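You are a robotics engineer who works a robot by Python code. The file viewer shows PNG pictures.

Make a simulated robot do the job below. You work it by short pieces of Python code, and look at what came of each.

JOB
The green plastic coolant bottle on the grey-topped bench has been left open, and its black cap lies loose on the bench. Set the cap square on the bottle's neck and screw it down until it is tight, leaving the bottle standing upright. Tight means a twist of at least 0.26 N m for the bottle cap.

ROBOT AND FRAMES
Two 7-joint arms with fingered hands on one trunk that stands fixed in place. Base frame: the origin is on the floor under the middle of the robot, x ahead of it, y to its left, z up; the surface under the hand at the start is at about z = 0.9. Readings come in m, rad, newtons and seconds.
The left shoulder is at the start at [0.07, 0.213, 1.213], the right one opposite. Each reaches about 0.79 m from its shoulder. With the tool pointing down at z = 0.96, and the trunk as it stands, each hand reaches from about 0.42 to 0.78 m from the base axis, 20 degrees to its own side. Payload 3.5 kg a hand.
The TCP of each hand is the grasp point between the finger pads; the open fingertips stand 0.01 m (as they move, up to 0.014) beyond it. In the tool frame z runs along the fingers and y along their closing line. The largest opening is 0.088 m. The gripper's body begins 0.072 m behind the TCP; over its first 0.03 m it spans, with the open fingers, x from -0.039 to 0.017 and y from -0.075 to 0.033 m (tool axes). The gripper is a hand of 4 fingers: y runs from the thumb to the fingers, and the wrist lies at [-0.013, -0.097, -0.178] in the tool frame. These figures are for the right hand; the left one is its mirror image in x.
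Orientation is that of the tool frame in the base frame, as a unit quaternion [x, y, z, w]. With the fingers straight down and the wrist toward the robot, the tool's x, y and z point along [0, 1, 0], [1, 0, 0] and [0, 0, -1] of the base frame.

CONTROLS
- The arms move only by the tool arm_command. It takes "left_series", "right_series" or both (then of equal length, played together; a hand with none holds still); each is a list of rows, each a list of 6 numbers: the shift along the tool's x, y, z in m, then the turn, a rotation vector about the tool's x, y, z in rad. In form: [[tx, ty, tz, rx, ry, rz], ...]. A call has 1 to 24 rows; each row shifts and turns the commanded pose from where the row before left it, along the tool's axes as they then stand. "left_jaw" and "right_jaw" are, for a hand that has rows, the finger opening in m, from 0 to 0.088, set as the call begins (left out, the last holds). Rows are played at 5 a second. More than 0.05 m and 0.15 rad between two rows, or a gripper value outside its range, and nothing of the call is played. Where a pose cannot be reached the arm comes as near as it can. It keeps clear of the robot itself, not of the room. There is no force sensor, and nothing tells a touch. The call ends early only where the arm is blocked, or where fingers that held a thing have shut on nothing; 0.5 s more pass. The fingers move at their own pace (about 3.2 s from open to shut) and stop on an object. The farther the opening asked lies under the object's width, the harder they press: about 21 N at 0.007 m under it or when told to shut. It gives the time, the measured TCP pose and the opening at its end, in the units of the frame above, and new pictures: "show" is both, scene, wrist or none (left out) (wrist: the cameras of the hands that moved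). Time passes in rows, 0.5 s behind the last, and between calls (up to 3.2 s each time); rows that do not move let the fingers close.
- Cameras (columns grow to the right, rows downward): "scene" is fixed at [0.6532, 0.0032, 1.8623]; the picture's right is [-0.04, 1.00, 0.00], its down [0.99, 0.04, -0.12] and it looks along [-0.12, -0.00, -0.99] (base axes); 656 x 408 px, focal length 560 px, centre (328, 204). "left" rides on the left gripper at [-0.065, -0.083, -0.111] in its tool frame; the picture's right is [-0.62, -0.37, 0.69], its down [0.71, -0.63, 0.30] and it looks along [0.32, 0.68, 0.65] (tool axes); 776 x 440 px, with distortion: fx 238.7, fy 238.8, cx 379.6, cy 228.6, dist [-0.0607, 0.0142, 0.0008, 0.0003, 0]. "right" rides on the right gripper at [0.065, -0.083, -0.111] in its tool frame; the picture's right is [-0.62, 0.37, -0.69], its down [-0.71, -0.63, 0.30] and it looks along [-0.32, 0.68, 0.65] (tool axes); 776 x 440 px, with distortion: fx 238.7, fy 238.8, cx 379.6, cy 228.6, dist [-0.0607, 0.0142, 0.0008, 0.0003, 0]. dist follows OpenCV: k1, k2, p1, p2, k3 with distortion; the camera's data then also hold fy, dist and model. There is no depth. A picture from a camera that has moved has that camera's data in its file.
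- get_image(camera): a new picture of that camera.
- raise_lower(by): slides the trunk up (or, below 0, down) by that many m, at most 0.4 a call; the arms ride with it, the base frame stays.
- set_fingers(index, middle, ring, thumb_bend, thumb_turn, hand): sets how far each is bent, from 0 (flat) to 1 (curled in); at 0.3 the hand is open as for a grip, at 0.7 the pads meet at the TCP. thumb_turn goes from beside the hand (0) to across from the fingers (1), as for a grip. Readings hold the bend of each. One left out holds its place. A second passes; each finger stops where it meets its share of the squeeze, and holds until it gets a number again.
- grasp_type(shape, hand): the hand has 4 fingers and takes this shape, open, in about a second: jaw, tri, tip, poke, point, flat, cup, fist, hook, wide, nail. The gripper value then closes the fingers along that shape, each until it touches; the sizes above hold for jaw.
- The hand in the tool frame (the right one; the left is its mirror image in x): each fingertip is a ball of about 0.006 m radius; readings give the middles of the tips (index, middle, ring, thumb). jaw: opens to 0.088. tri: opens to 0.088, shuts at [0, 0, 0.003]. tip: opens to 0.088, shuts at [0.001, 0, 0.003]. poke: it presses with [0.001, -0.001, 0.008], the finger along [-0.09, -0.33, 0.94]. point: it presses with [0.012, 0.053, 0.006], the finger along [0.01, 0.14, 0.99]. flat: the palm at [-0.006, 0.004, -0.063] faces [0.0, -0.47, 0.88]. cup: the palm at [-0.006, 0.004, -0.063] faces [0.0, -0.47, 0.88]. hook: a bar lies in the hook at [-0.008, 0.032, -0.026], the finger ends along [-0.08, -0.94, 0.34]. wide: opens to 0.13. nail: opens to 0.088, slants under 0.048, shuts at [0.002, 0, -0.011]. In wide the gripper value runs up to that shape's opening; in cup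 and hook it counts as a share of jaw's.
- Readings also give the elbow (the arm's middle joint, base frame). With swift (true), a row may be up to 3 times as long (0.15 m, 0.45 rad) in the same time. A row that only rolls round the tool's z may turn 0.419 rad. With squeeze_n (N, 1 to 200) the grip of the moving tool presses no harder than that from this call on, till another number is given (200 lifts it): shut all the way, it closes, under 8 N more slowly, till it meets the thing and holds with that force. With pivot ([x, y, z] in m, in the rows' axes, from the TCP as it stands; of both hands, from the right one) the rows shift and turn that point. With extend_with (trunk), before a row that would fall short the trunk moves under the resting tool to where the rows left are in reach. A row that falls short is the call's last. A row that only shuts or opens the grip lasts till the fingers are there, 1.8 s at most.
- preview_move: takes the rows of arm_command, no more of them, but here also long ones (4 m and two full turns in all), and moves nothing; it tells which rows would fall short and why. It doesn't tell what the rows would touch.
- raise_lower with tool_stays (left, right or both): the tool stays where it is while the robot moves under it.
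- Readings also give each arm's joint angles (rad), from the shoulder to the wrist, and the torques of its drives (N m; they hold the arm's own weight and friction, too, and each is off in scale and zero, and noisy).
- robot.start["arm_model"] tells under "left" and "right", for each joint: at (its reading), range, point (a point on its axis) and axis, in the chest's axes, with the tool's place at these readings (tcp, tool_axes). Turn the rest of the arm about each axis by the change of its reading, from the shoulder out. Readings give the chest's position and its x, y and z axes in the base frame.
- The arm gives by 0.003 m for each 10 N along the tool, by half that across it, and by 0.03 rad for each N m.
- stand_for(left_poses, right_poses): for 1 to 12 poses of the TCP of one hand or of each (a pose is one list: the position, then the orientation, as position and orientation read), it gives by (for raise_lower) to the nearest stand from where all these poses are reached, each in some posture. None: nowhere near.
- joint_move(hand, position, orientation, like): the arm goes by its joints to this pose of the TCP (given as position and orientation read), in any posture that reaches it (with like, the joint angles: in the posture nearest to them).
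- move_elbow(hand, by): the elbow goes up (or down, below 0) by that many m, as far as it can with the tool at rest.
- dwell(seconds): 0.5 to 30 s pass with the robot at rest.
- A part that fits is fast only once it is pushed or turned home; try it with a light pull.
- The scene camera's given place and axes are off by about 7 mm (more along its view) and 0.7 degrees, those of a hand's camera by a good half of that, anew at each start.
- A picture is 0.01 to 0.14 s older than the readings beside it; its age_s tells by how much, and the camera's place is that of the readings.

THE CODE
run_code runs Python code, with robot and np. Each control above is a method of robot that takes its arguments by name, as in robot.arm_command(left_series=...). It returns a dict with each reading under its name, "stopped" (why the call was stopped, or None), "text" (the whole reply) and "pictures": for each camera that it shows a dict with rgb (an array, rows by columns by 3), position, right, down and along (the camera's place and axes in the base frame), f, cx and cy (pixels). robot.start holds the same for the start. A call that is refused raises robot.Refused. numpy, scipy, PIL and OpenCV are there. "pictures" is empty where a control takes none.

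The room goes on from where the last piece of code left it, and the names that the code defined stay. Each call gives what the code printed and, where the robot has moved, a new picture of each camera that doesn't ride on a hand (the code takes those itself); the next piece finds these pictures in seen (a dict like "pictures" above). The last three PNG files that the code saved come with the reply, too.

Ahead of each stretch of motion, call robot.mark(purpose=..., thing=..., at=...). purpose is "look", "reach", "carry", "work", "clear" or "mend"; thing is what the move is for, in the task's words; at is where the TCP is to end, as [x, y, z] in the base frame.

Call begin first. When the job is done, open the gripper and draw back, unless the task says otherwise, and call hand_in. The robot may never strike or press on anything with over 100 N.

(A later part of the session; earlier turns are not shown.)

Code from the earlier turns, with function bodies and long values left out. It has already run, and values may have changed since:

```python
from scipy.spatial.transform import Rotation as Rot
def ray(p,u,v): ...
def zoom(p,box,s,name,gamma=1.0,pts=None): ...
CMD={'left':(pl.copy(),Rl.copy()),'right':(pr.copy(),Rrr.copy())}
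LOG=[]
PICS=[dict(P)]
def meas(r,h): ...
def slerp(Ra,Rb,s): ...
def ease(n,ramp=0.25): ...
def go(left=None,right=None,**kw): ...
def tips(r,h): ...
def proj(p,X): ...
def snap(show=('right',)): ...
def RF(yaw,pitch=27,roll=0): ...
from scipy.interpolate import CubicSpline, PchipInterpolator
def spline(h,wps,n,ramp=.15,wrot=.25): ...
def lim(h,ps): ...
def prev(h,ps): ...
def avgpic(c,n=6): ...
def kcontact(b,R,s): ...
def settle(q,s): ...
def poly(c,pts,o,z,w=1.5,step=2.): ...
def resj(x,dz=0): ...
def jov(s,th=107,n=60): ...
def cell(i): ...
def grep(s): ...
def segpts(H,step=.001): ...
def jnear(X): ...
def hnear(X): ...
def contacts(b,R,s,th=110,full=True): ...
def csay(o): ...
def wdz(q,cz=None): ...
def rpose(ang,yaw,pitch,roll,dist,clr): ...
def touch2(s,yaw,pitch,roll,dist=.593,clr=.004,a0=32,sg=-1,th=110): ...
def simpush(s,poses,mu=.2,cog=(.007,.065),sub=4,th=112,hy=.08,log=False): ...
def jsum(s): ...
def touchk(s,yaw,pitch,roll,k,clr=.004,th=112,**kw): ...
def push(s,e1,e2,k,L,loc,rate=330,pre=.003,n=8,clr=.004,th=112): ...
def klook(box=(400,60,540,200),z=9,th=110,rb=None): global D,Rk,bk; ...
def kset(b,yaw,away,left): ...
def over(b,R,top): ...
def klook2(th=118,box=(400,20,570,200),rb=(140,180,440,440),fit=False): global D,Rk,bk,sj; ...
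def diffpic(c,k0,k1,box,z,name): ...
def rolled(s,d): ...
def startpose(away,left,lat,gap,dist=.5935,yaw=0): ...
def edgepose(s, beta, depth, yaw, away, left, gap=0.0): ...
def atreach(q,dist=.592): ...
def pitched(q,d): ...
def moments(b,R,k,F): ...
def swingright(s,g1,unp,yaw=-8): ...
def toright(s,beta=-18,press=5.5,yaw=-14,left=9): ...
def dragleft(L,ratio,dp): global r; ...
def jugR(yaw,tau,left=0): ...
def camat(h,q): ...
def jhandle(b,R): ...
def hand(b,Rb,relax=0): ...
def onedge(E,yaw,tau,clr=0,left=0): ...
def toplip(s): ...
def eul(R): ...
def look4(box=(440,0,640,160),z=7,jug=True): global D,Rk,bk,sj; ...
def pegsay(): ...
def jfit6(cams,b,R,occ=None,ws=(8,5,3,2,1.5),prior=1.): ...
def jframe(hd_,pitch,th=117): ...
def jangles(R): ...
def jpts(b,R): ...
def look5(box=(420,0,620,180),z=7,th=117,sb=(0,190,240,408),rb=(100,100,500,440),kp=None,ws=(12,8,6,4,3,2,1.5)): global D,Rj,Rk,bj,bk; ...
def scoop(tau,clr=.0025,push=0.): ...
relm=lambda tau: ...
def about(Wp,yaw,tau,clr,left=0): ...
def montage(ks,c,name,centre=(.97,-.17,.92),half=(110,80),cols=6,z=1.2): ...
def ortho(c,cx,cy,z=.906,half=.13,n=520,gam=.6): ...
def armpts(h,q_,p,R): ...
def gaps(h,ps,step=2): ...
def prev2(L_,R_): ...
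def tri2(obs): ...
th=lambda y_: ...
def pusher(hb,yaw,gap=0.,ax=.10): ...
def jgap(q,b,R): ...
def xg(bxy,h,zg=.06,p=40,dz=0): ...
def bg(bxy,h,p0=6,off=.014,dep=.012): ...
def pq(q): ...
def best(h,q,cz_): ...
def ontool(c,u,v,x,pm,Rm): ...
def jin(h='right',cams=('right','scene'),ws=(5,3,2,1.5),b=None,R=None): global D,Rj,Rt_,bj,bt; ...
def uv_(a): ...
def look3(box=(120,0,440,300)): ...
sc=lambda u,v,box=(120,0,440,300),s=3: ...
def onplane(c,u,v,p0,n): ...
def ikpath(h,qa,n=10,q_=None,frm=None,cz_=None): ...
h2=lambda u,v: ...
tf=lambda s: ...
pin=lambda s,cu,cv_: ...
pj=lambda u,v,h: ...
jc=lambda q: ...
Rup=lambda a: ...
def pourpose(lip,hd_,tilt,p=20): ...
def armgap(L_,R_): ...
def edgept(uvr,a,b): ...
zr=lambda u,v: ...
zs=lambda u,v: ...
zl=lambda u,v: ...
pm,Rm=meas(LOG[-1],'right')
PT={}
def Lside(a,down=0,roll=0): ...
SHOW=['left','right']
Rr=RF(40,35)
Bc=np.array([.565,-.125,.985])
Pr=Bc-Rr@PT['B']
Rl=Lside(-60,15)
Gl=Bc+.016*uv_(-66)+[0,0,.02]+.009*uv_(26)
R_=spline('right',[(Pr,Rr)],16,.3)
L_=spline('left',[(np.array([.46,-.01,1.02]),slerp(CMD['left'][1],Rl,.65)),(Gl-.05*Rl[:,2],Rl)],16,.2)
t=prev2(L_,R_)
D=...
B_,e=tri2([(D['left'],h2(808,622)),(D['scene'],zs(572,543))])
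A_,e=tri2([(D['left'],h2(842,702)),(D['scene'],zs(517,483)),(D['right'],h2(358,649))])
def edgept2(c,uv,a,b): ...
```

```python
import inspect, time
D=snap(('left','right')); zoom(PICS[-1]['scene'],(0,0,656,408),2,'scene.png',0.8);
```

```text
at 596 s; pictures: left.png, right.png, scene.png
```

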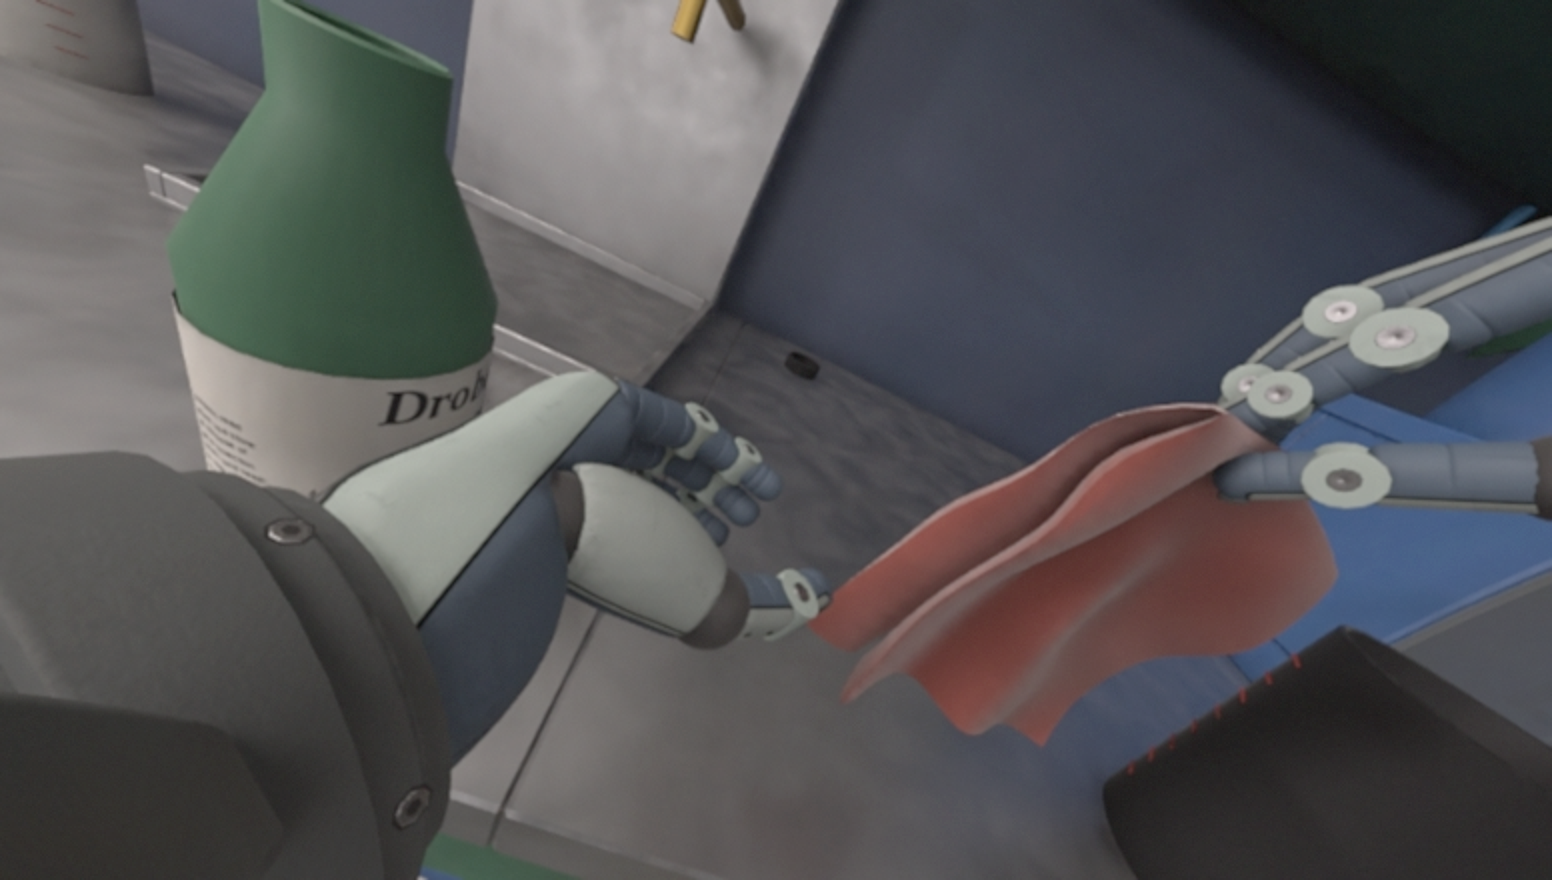

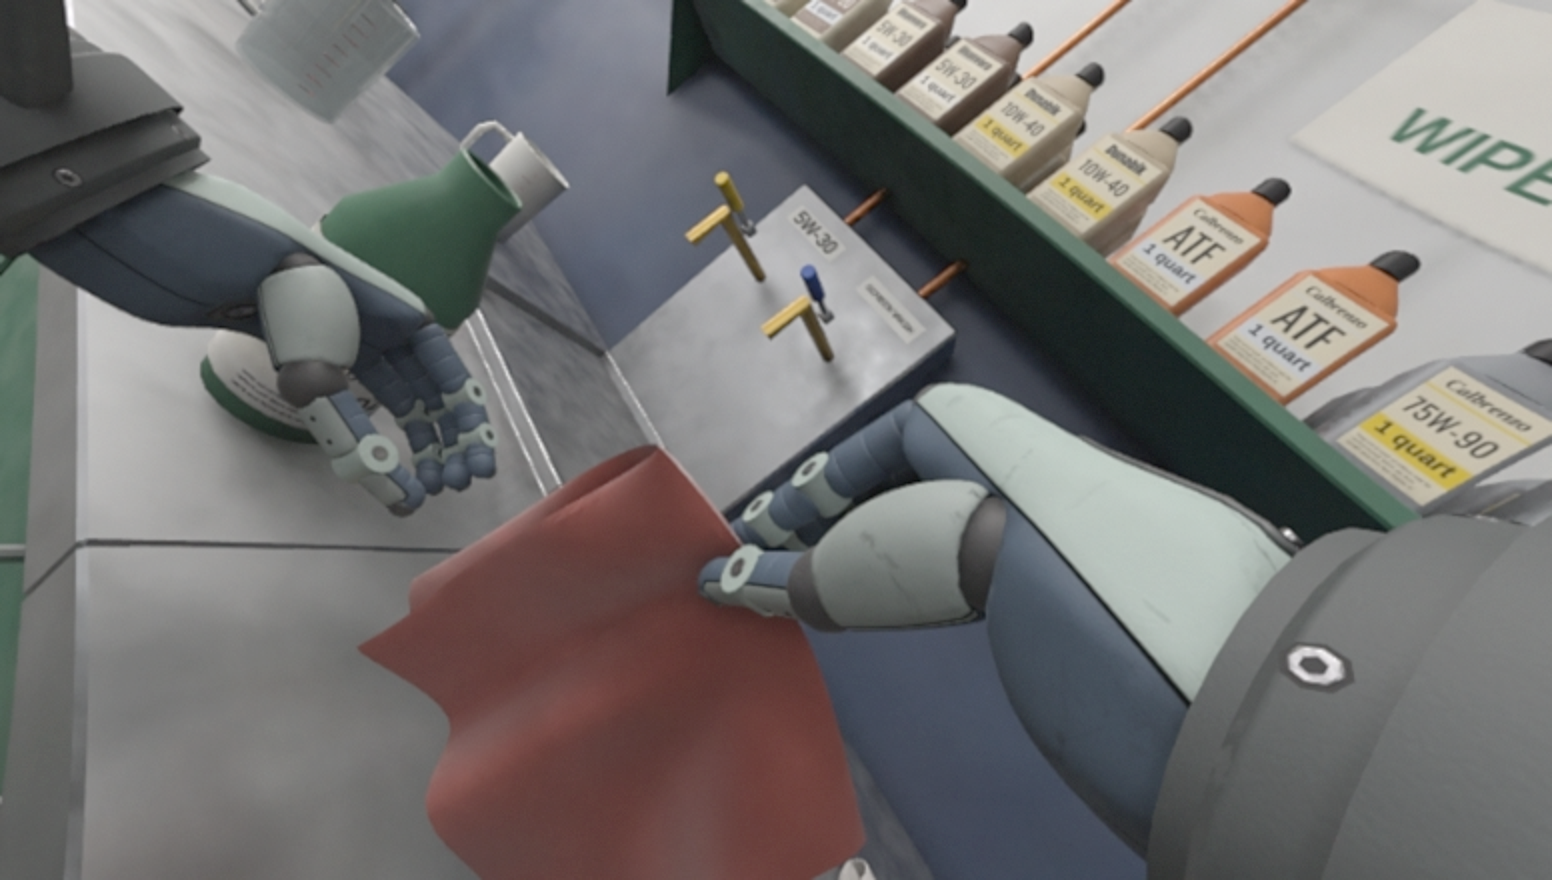

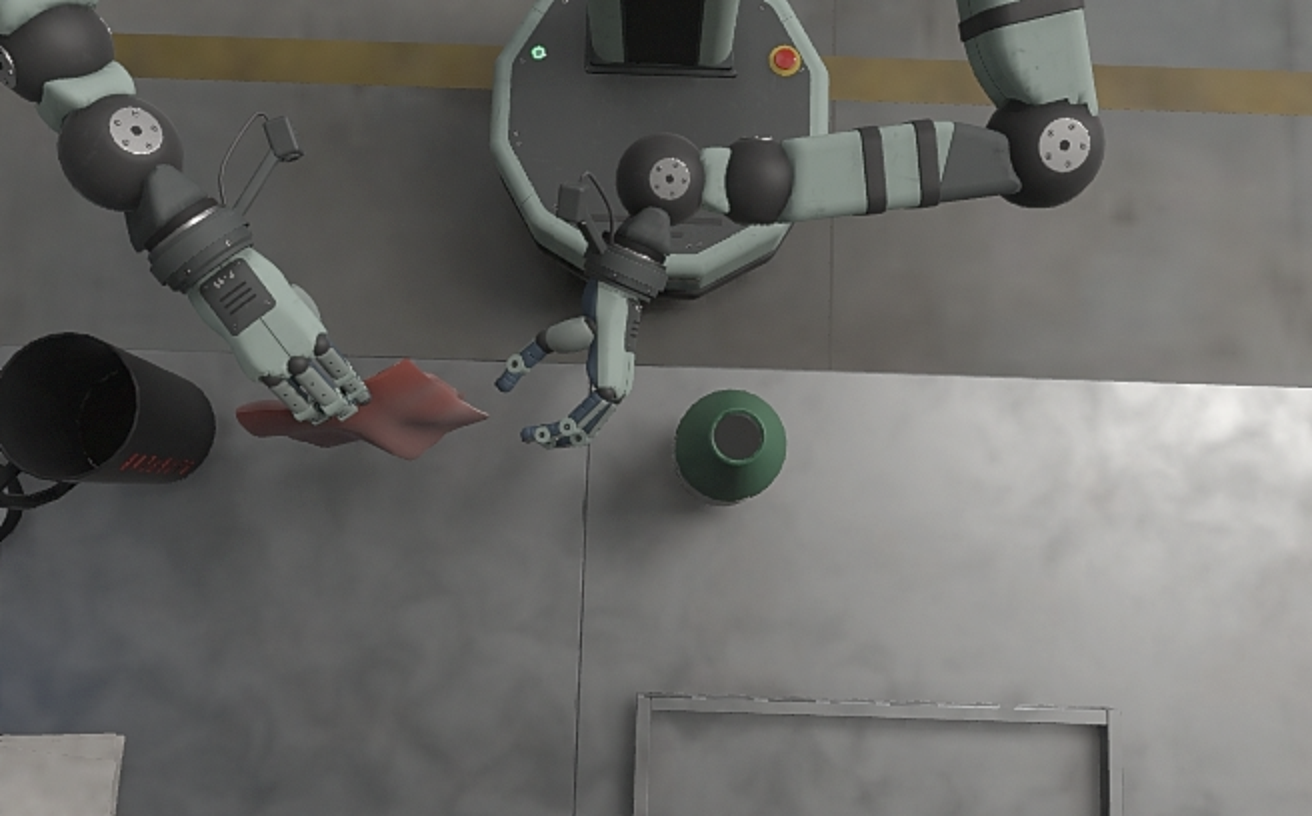

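```python
print(SHOW)
print(LOG[-1]['left_fingertips'], tips(LOG[-1],'left'))
zoom(PICS[-1]['left'],(330,170,690,400),4,'a.png',0.7);
zoom(PICS[-1]['scene'],(100,150,330,260),6,'b.png',0.7);
```

```text
['left', 'right']
[[-0.0046, 0.0202, 0.0031], [0.0086, 0.0211, 0.0026], [0.0229, 0.0219, -0.0001], [0.0002, -0.0222, 0.0019]] [[ 0.5754 -0.0875  1.0217]
 [ 0.5742 -0.0837  1.009 ]
 [ 0.5717 -0.0778  0.9959]
 [ 0.5375 -0.1067  1.0173]]
at 596 s; pictures: a.png, b.png
```

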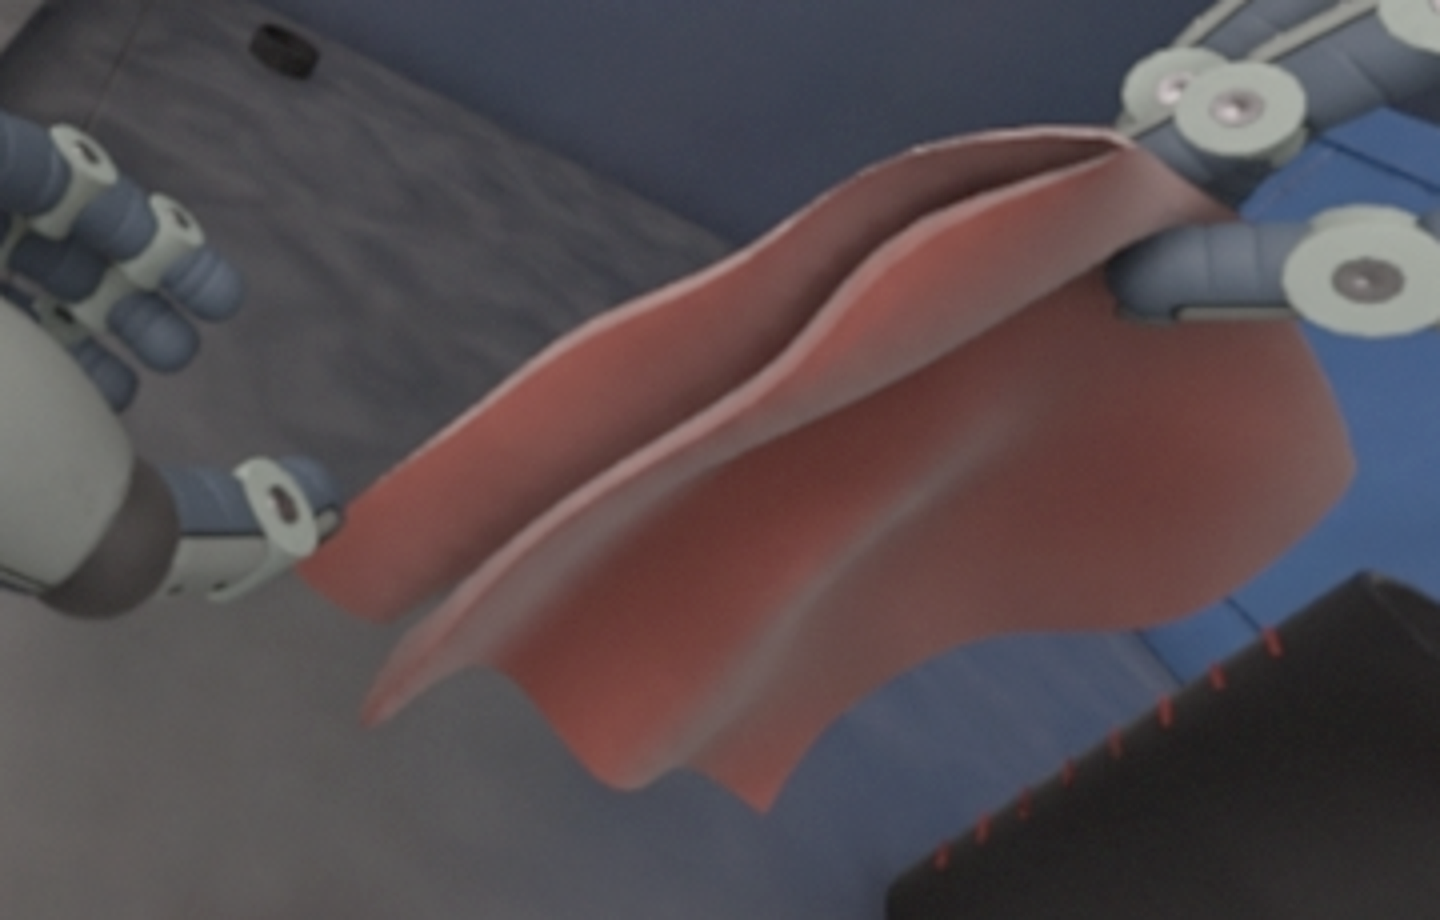

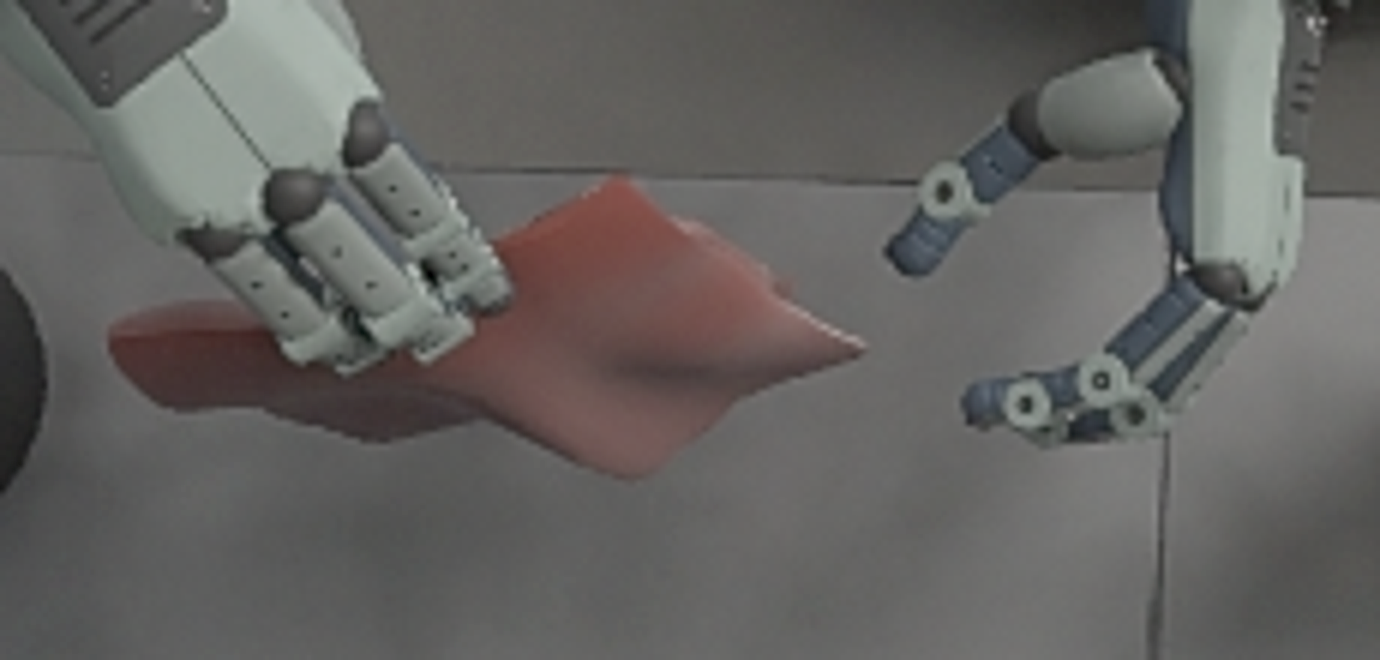

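```python
th=np.array([0,-.022,.002])
w1=np.array([.547,-.127,1.008])-Rl@th; w2=np.array([.558,-.148,1.004])-Rl@th
ps=spline('left',[(w1,Rl),(w2,Rl)],6)
print(w2, prev('left',ps), gaps('left',ps)[0], armgap(ps,[CMD['right']]*len(ps)))
robot.mark(purpose='mend',thing='red rag (to fetch the cap)',at=[float(v) for v in w2])
r=go(left=ps)
D=snap(('right',)); zoom(PICS[-1]['left'],(300,130,660,360),4,'a.png',0.7); zoom(PICS[-1]['scene'],(100,150,330,260),6,'b.png',0.7);
```

```text
[ 0.5761 -0.1353  1.0045] every row is in reach
 bottle 0.042 black 0.258 table 0.078 ikerr -0.000 0.042
t 597.9 stopped None chest [0.0029, -0.0016, 1.1217]
left [ 0.5755 -0.1359  1.0046] err mm [-0.6 -0.6  0.1] rot [-0.0009 -0.0011  0.0018] w 0.0309 bend [0.56, 0.56, 0.56, 0.56, 1.0]
   tips [[-0.0046, 0.0202, 0.0031], [0.0086, 0.0211, 0.0026], [0.0229, 0.0219, -0.0001], [0.0002, -0.0222, 0.0019]]
   q [1.278, 0.251, 1.593, 1.759, -0.131, 1.131, -0.405] tau [12.34, -1.44, 7.38, 1.13, -0.97, -0.04, 0.04]
right [ 0.5586 -0.1985  1.1124] err mm [-1.3  1.1 -0.9] rot [-0.0064  0.0031 -0.0002] w 0.0 bend [0.67, 0.7, 0.72, 0.7, 1.0]
   tips [[0.0028, 0.0043, 0.0041], [-0.0087, 0.0034, 0.0049], [-0.0227, -0.0003, 0.0011], [0.0001, -0.01, 0.0038]]
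   q [2.805, 0.672, 0.014, 1.929, -0.452, -0.119, -0.963] tau [9.22, -5.33, 4.7, -3.72, -1.11, 0.49, 0.03]
at 598 s; pictures: scene, right.png, a.png, b.png
```

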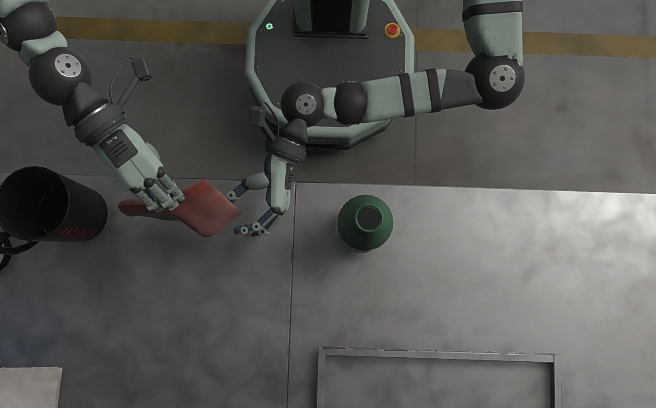

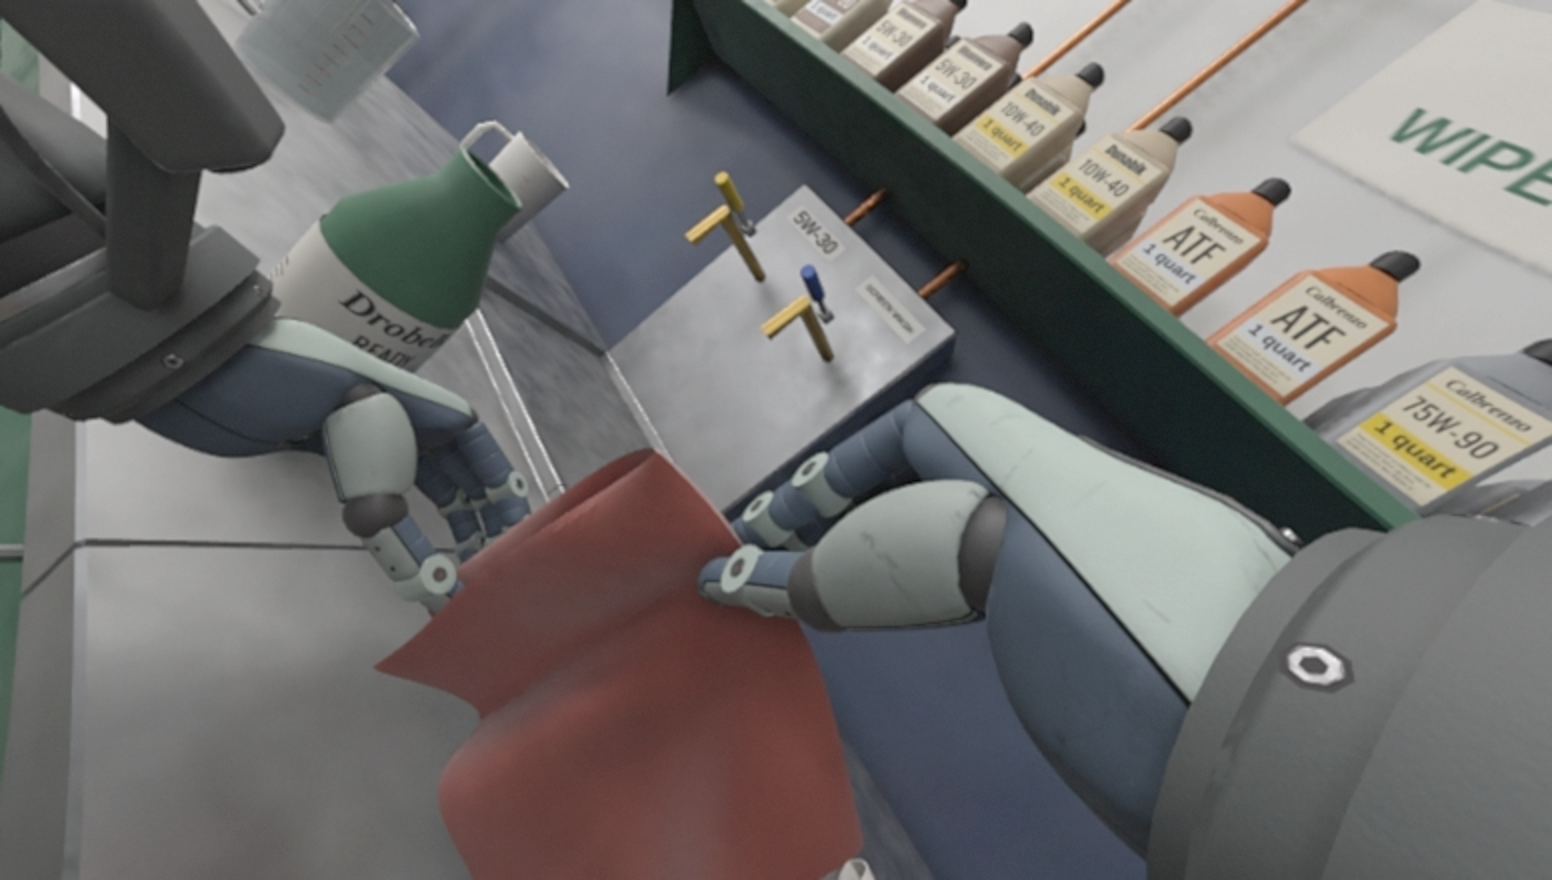

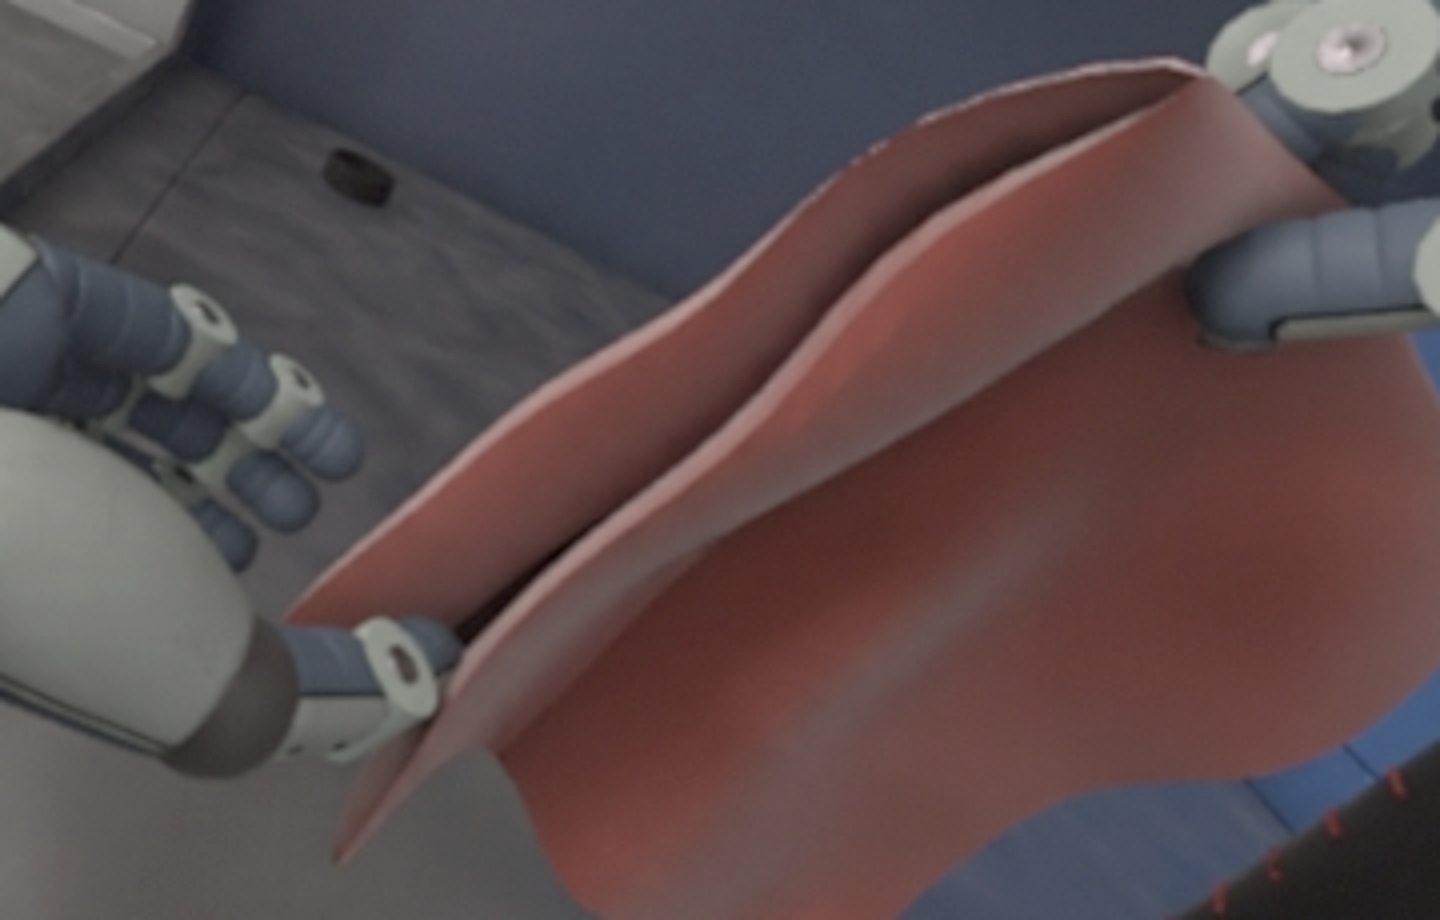

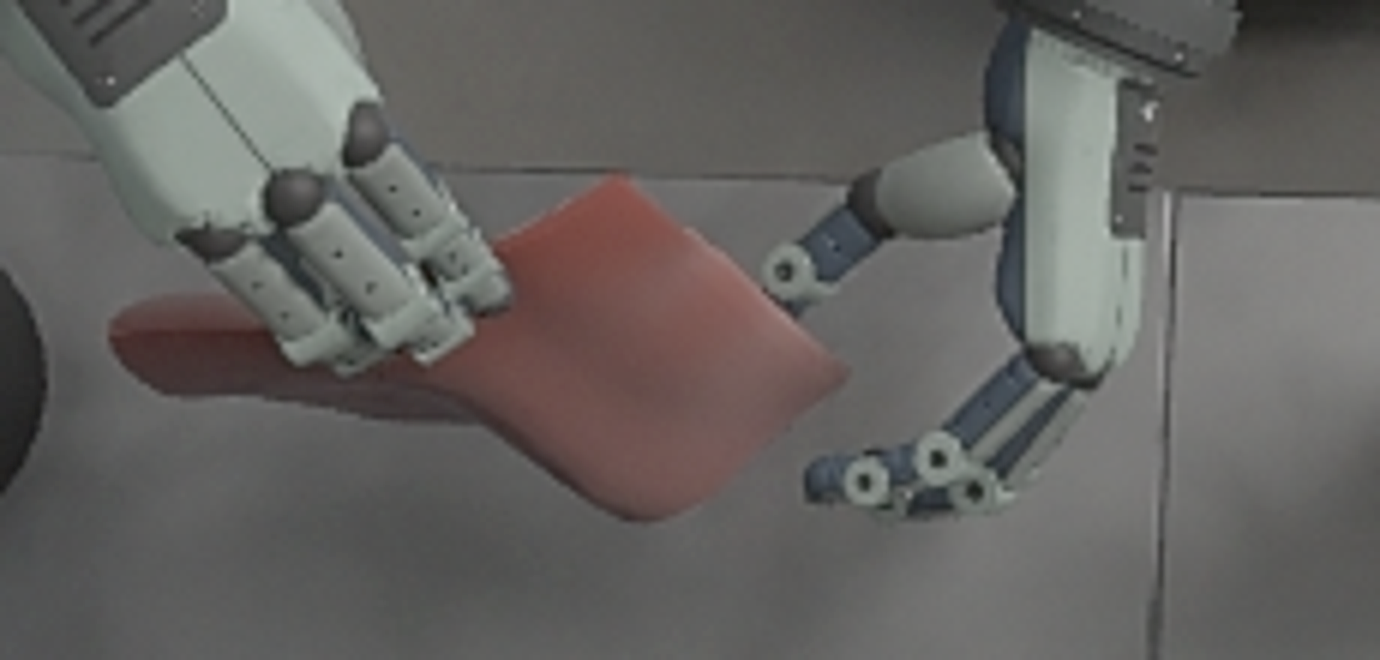

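```python
p0=CMD['left'][0]
w3=p0+Rl@np.array([0,-.006,.005])
ps=spline('left',[(w3,Rl)],4)+[(w3,Rl)]*4
r=go(left=ps,left_jaw=0.0,squeeze_n=10)
D=snap(('right',)); zoom(PICS[-1]['left'],(300,130,660,360),4,'a.png',0.7); zoom(PICS[-1]['scene'],(100,150,330,260),6,'b.png',0.7);
```

```text
t 600.1 stopped None chest [0.0028, -0.0017, 1.1217]
left [ 0.5721 -0.1441  1.0027] err mm [-1.2 -1.6 -0.5] rot [-0.0009 -0.0011  0.0018] w 0.0 bend [0.69, 0.71, 0.72, 0.7, 1.0]
   tips [[-0.0059, 0.0029, 0.005], [0.0104, 0.0013, 0.0025], [0.0226, -0.0013, 0.0], [-0.0002, -0.0102, 0.0038]]
   q [1.283, 0.229, 1.58, 1.747, -0.143, 1.141, -0.403] tau [12.51, -1.14, 6.97, 0.87, -1.07, -0.11, 0.08]
right [ 0.5586 -0.1985  1.1124] err mm [-1.3  1.1 -0.9] rot [-0.0064  0.0031 -0.0002] w 0.0 bend [0.67, 0.7, 0.72, 0.7, 1.0]
   tips [[0.0028, 0.0043, 0.0041], [-0.0087, 0.0034, 0.0049], [-0.0227, -0.0003, 0.0011], [0.0001, -0.01, 0.0038]]
   q [2.803, 0.672, 0.014, 1.927, -0.452, -0.119, -0.963] tau [8.93, -5.03, 4.63, -3.77, -1.13, 0.48, 0.04]
at 601 s; pictures: scene, right.png, a.png, b.png
```

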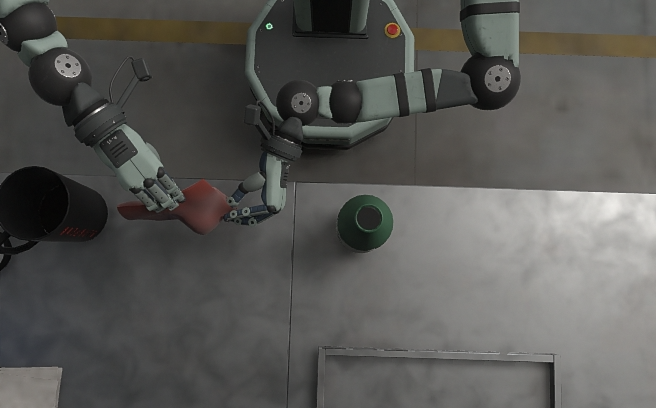

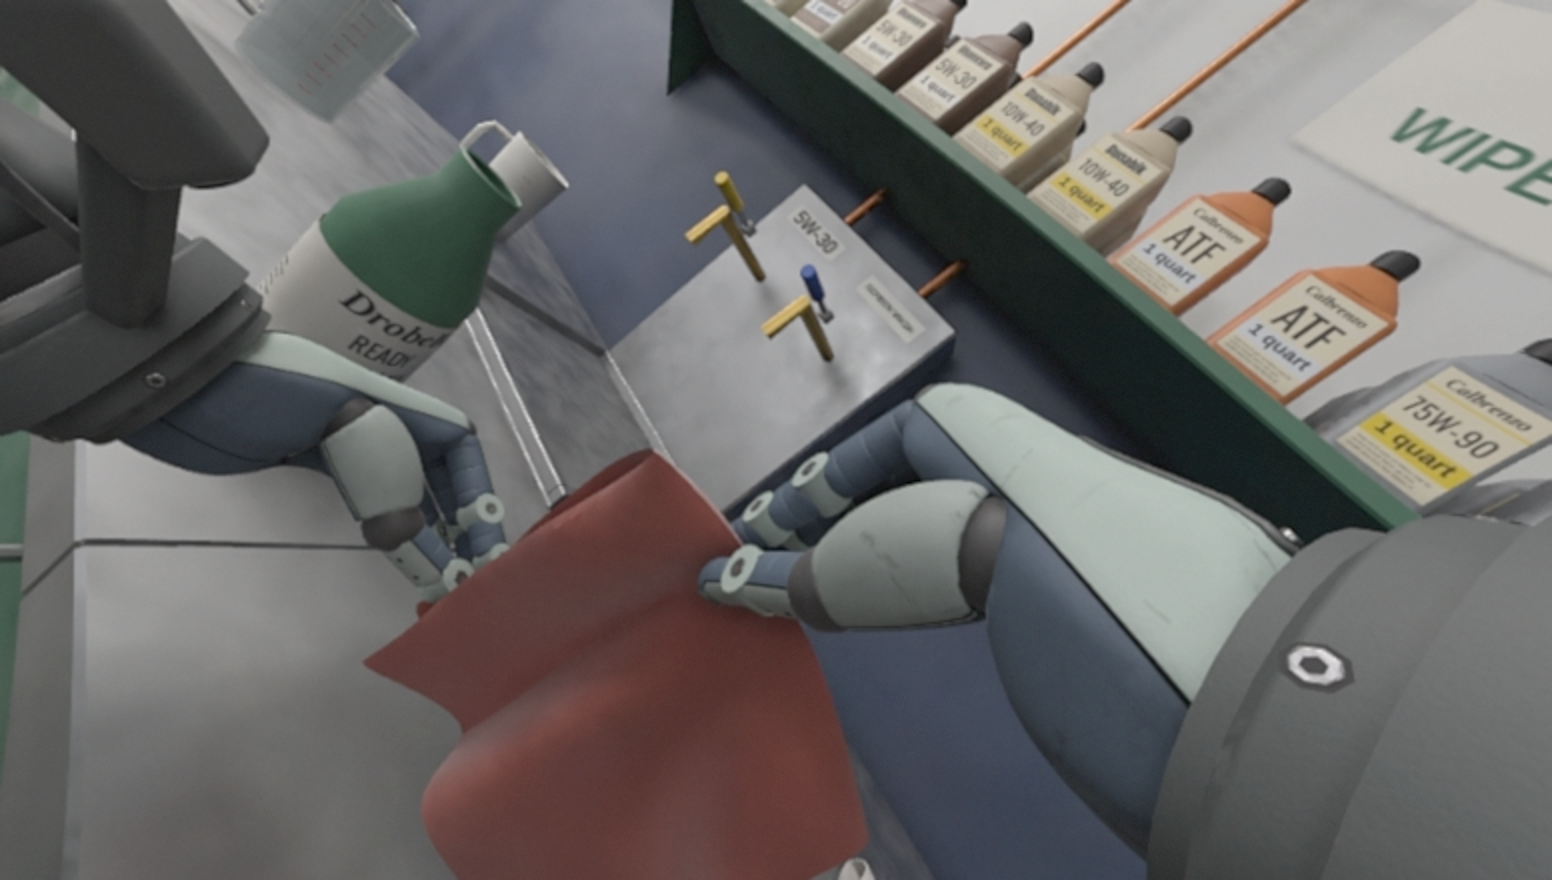

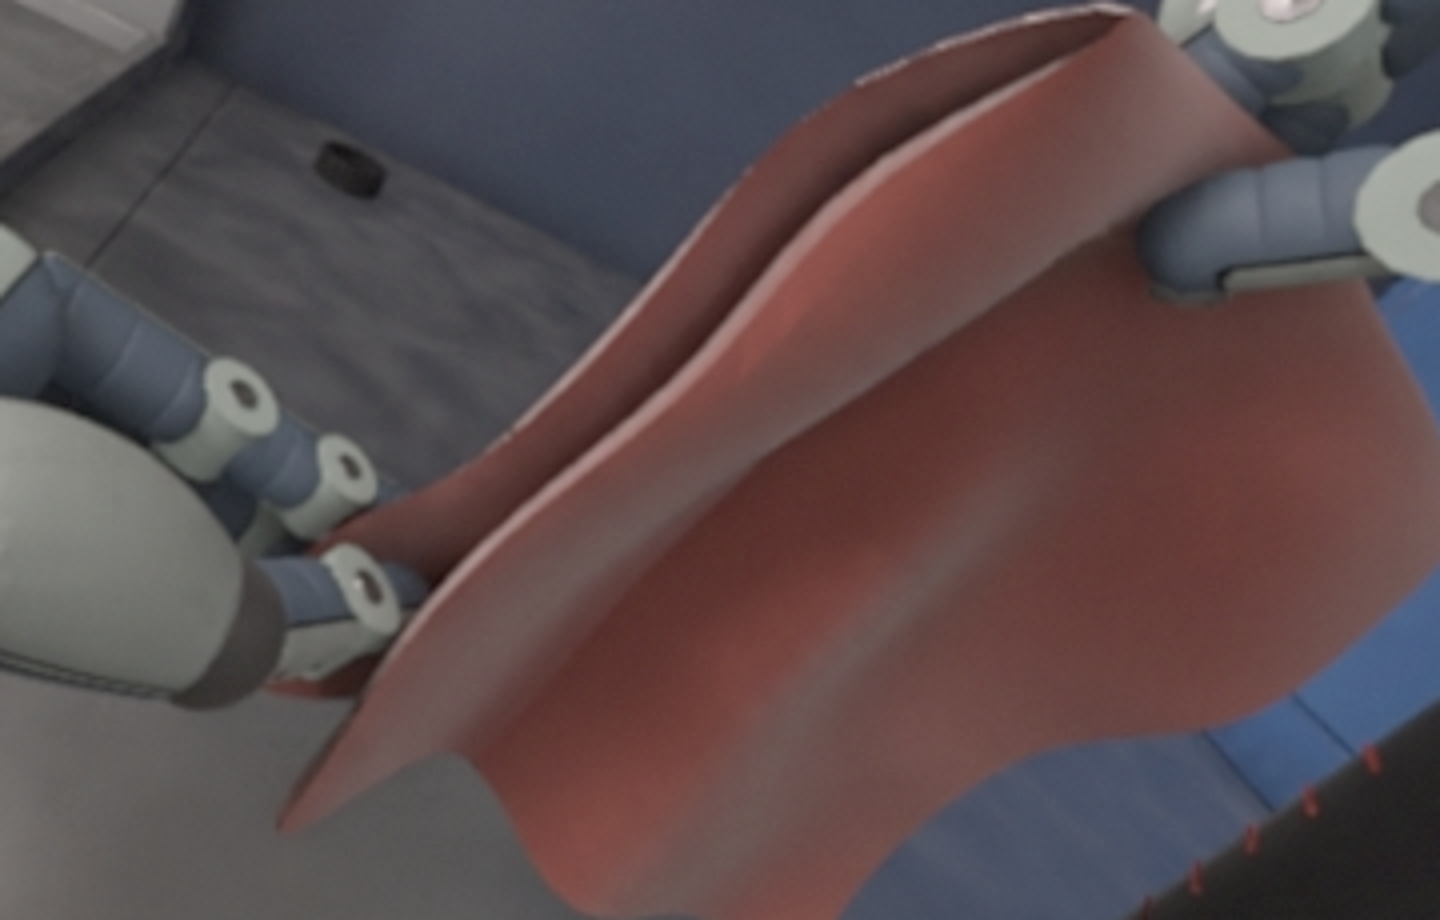

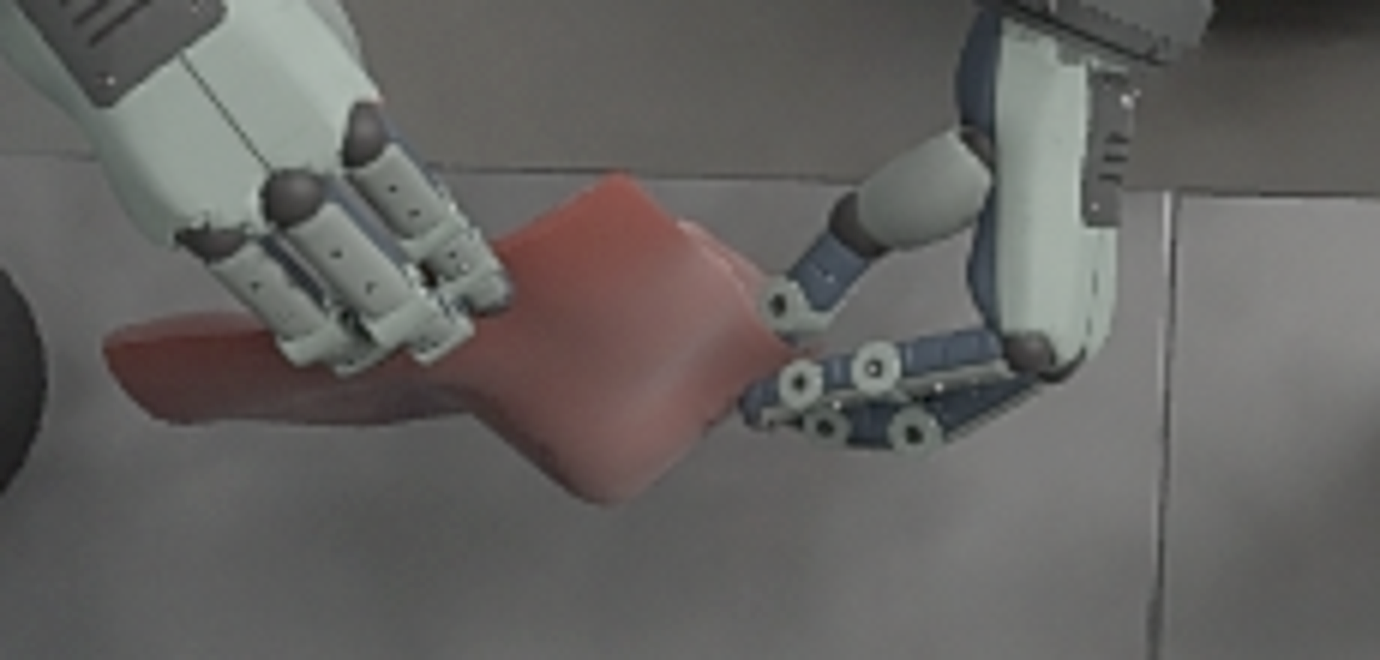

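```python
def both(Lw,Rw,n,ramp=.2):
    # same timing for both arms, waypoints equally weighted by the larger step
    Lw=[CMD['left']]+list(Lw); Rw=[CMD['right']]+list(Rw)
    def seg(w): 
        Rs=Rot.from_matrix([a[1] for a in w]); return np.array([max(np.linalg.norm(np.array(w[i+1][0])-w[i][0]),.25*(Rs[i].inv()*Rs[i+1]).magnitude()) for i in range(len(w)-1)])
    d=np.r_[0,np.cumsum(np.maximum(seg(Lw),seg(Rw)))]
    out=[]
    for w in (Lw,Rw):
        fp=PchipInterpolator(d,np.array([a[0] for a in w])); q=Rot.from_matrix([a[1] for a in w]).as_quat()
        for i in range(1,len(q)):
            if q[i]@q[i-1]<0:q[i]*=-1
        fq=PchipInterpolator(d,q); out.append([(fp(s*d[-1]),Rot.from_quat(fq(s*d[-1])).as_matrix()) for s in ease(n,ramp)])
    return out
A_=np.array
for Lw,Rw in [
 ([(A_([.59,-.145,1.02]),RF(-45,55)),(A_([.595,-.145,.945]),RF(-45,55))],[(A_([.50,-.215,1.05]),RF(25,25)),(A_([.495,-.215,.925]),RF(20,20))]),
 ([(A_([.59,-.145,1.02]),RF(-45,55)),(A_([.595,-.145,.945]),RF(-45,55))],[(A_([.50,-.215,1.05]),RF(35,25)),(A_([.495,-.215,.925]),RF(30,20))]),
 ([(A_([.59,-.125,1.02]),RF(-50,50)),(A_([.595,-.115,.945]),RF(-50,50))],[(A_([.50,-.195,1.05]),RF(30,25)),(A_([.495,-.185,.925]),RF(25,20))]),
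 ([(A_([.59,-.125,1.02]),RF(-55,45)),(A_([.595,-.125,.945]),RF(-55,45))],[(A_([.50,-.185,1.05]),RF(30,25)),(A_([.49,-.185,.925]),RF(20,20))]),
 ]:
    L_,R_=both(Lw,Rw,20)
    print(prev2(L_,R_)[:200]); print(' gap',armgap(L_,R_),gaps('left',L_)[0],'|',gaps('right',R_)[0]); print(' dist',np.round([np.linalg.norm(a[0]-b[0]) for a,b in zip(L_,R_)][::2],3))
```

```text
every row is in reach
left fingertips at the last pose, as now bent (base frame): [[0.594, -0.152, 0.944], [0.604, -0.142, 0.943], [0.61, -0.129, 0.944], [0.593, -0.143, 0.935]]
right fingertips at th
 gap 0.033 bottle 0.047 black 0.221 table 0.033 ikerr -0.000 | bottle 0.229 black 0.123 table 0.050 ikerr -0.000
 dist [0.125 0.123 0.121 0.12  0.12  0.119 0.118 0.118 0.12  0.123]
every row is in reach
left fingertips at the last pose, as now bent (base frame): [[0.594, -0.152, 0.944], [0.604, -0.142, 0.943], [0.61, -0.129, 0.944], [0.593, -0.143, 0.935]]
right fingertips at th
 gap 0.033 bottle 0.047 black 0.221 table 0.033 ikerr -0.000 | bottle 0.228 black 0.113 table 0.050 ikerr -0.000
 dist [0.125 0.123 0.121 0.12  0.12  0.119 0.118 0.118 0.12  0.123]
every row is in reach
left fingertips at the last pose, as now bent (base frame): [[0.593, -0.122, 0.944], [0.604, -0.113, 0.943], [0.612, -0.101, 0.944], [0.593, -0.112, 0.935]]
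right fingertips at t
 gap 0.032 bottle 0.015 black 0.236 table 0.043 ikerr -0.000 | bottle 0.200 black 0.125 table 0.050 ikerr -0.000
 dist [0.124 0.122 0.12  0.118 0.118 0.117 0.118 0.118 0.121 0.123]
every row is in reach
left fingertips at the last pose, as now bent (base frame): [[0.592, -0.132, 0.944], [0.605, -0.123, 0.942], [0.613, -0.112, 0.944], [0.592, -0.121, 0.935]]
right fingertips at t
 gap 0.027 bottle 0.005 black 0.236 table 0.052 ikerr -0.000 | bottle 0.202 black 0.125 table 0.051 ikerr -0.000
 dist [0.124 0.122 0.118 0.116 0.113 0.112 0.112 0.113 0.118 0.122]
at 603 s; pictures: scene
```

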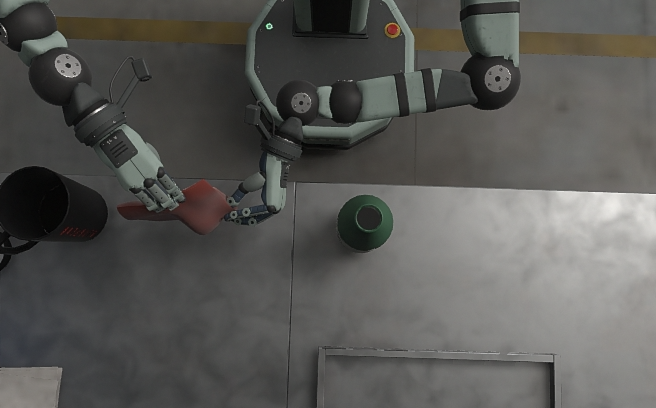

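```python
Lw=[(A_([.635,-.185,1.05]),RF(-45,55))]; Rw=[(A_([.54,-.255,1.075]),RF(22,22))]
L_,R_=both(Lw,Rw,14)
t=prev2(L_,R_); print(t[:100]); print(' gap',armgap(L_,R_),gaps('left',L_),'|',gaps('right',R_)); print(' dist',np.round([np.linalg.norm(a[0]-b[0]) for a,b in zip(L_,R_)],3),lim('left',L_))
```

```text
every row is in reach
left fingertips at the last pose, as now bent (base frame): [[0.633, -0.192, 1
 gap 0.022 ('bottle 0.041 black 0.188 table 0.079 ikerr -0.000', array([ 1.83,  0.04,  0.95,  1.33, -0.36,  0.5 , -1.14])) | ('bottle 0.244 black 0.095 table 0.200 ikerr -0.000', array([ 2.93,  0.54, -0.1 ,  2.05, -0.2 , -0.  , -0.76]))
 dist [0.124 0.121 0.117 0.113 0.11  0.108 0.107 0.108 0.109 0.111 0.114 0.117
 0.12  0.121] (np.float64(0.008), np.float64(0.141))
at 603 s; pictures: scene
```

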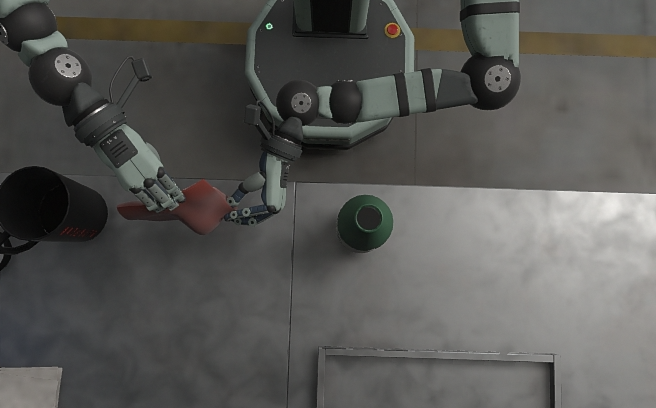

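```python
robot.mark(purpose='mend',thing='red rag (unfold it to fetch the cap)',at=[.635,-.185,1.05])
r=go(left=L_,right=R_)
D=snap(('left','right')); zoom(PICS[-1]['scene'],(60,130,330,310),5,'b.png',0.7);
```

```text
t 605.7 stopped None chest [0.0027, -0.0017, 1.1187]
left [ 0.6335 -0.1857  1.0507] err mm [-1.5 -0.7  0.7] rot [0.0024 0.0029 0.0005] w 0.0 bend [0.7, 0.71, 0.72, 0.7, 1.0]
   tips [[-0.0043, 0.002, 0.0027], [0.0104, 0.0013, 0.0025], [0.0226, -0.0013, 0.0], [0.0003, -0.0084, 0.0033]]
   q [1.855, 0.03, 0.923, 1.342, -0.36, 0.518, -1.112] tau [14.38, 2.04, 5.25, -4.45, -0.97, 0.77, 0.01]
right [ 0.5389 -0.2558  1.0737] err mm [-1.1 -0.8 -1.3] rot [-0.0009 -0.0048 -0.0016] w 0.0 bend [0.67, 0.7, 0.72, 0.7, 1.0]
   tips [[0.0028, 0.0043, 0.0041], [-0.0087, 0.004, 0.0047], [-0.0227, -0.0003, 0.0011], [0.0001, -0.01, 0.0038]]
   q [2.939, 0.541, -0.106, 2.058, -0.194, 0.007, -0.763] tau [7.47, -4.2, 3.1, -3.79, -0.61, 0.47, -0.06]
at 606 s; pictures: scene, left.png, right.png, b.png
```

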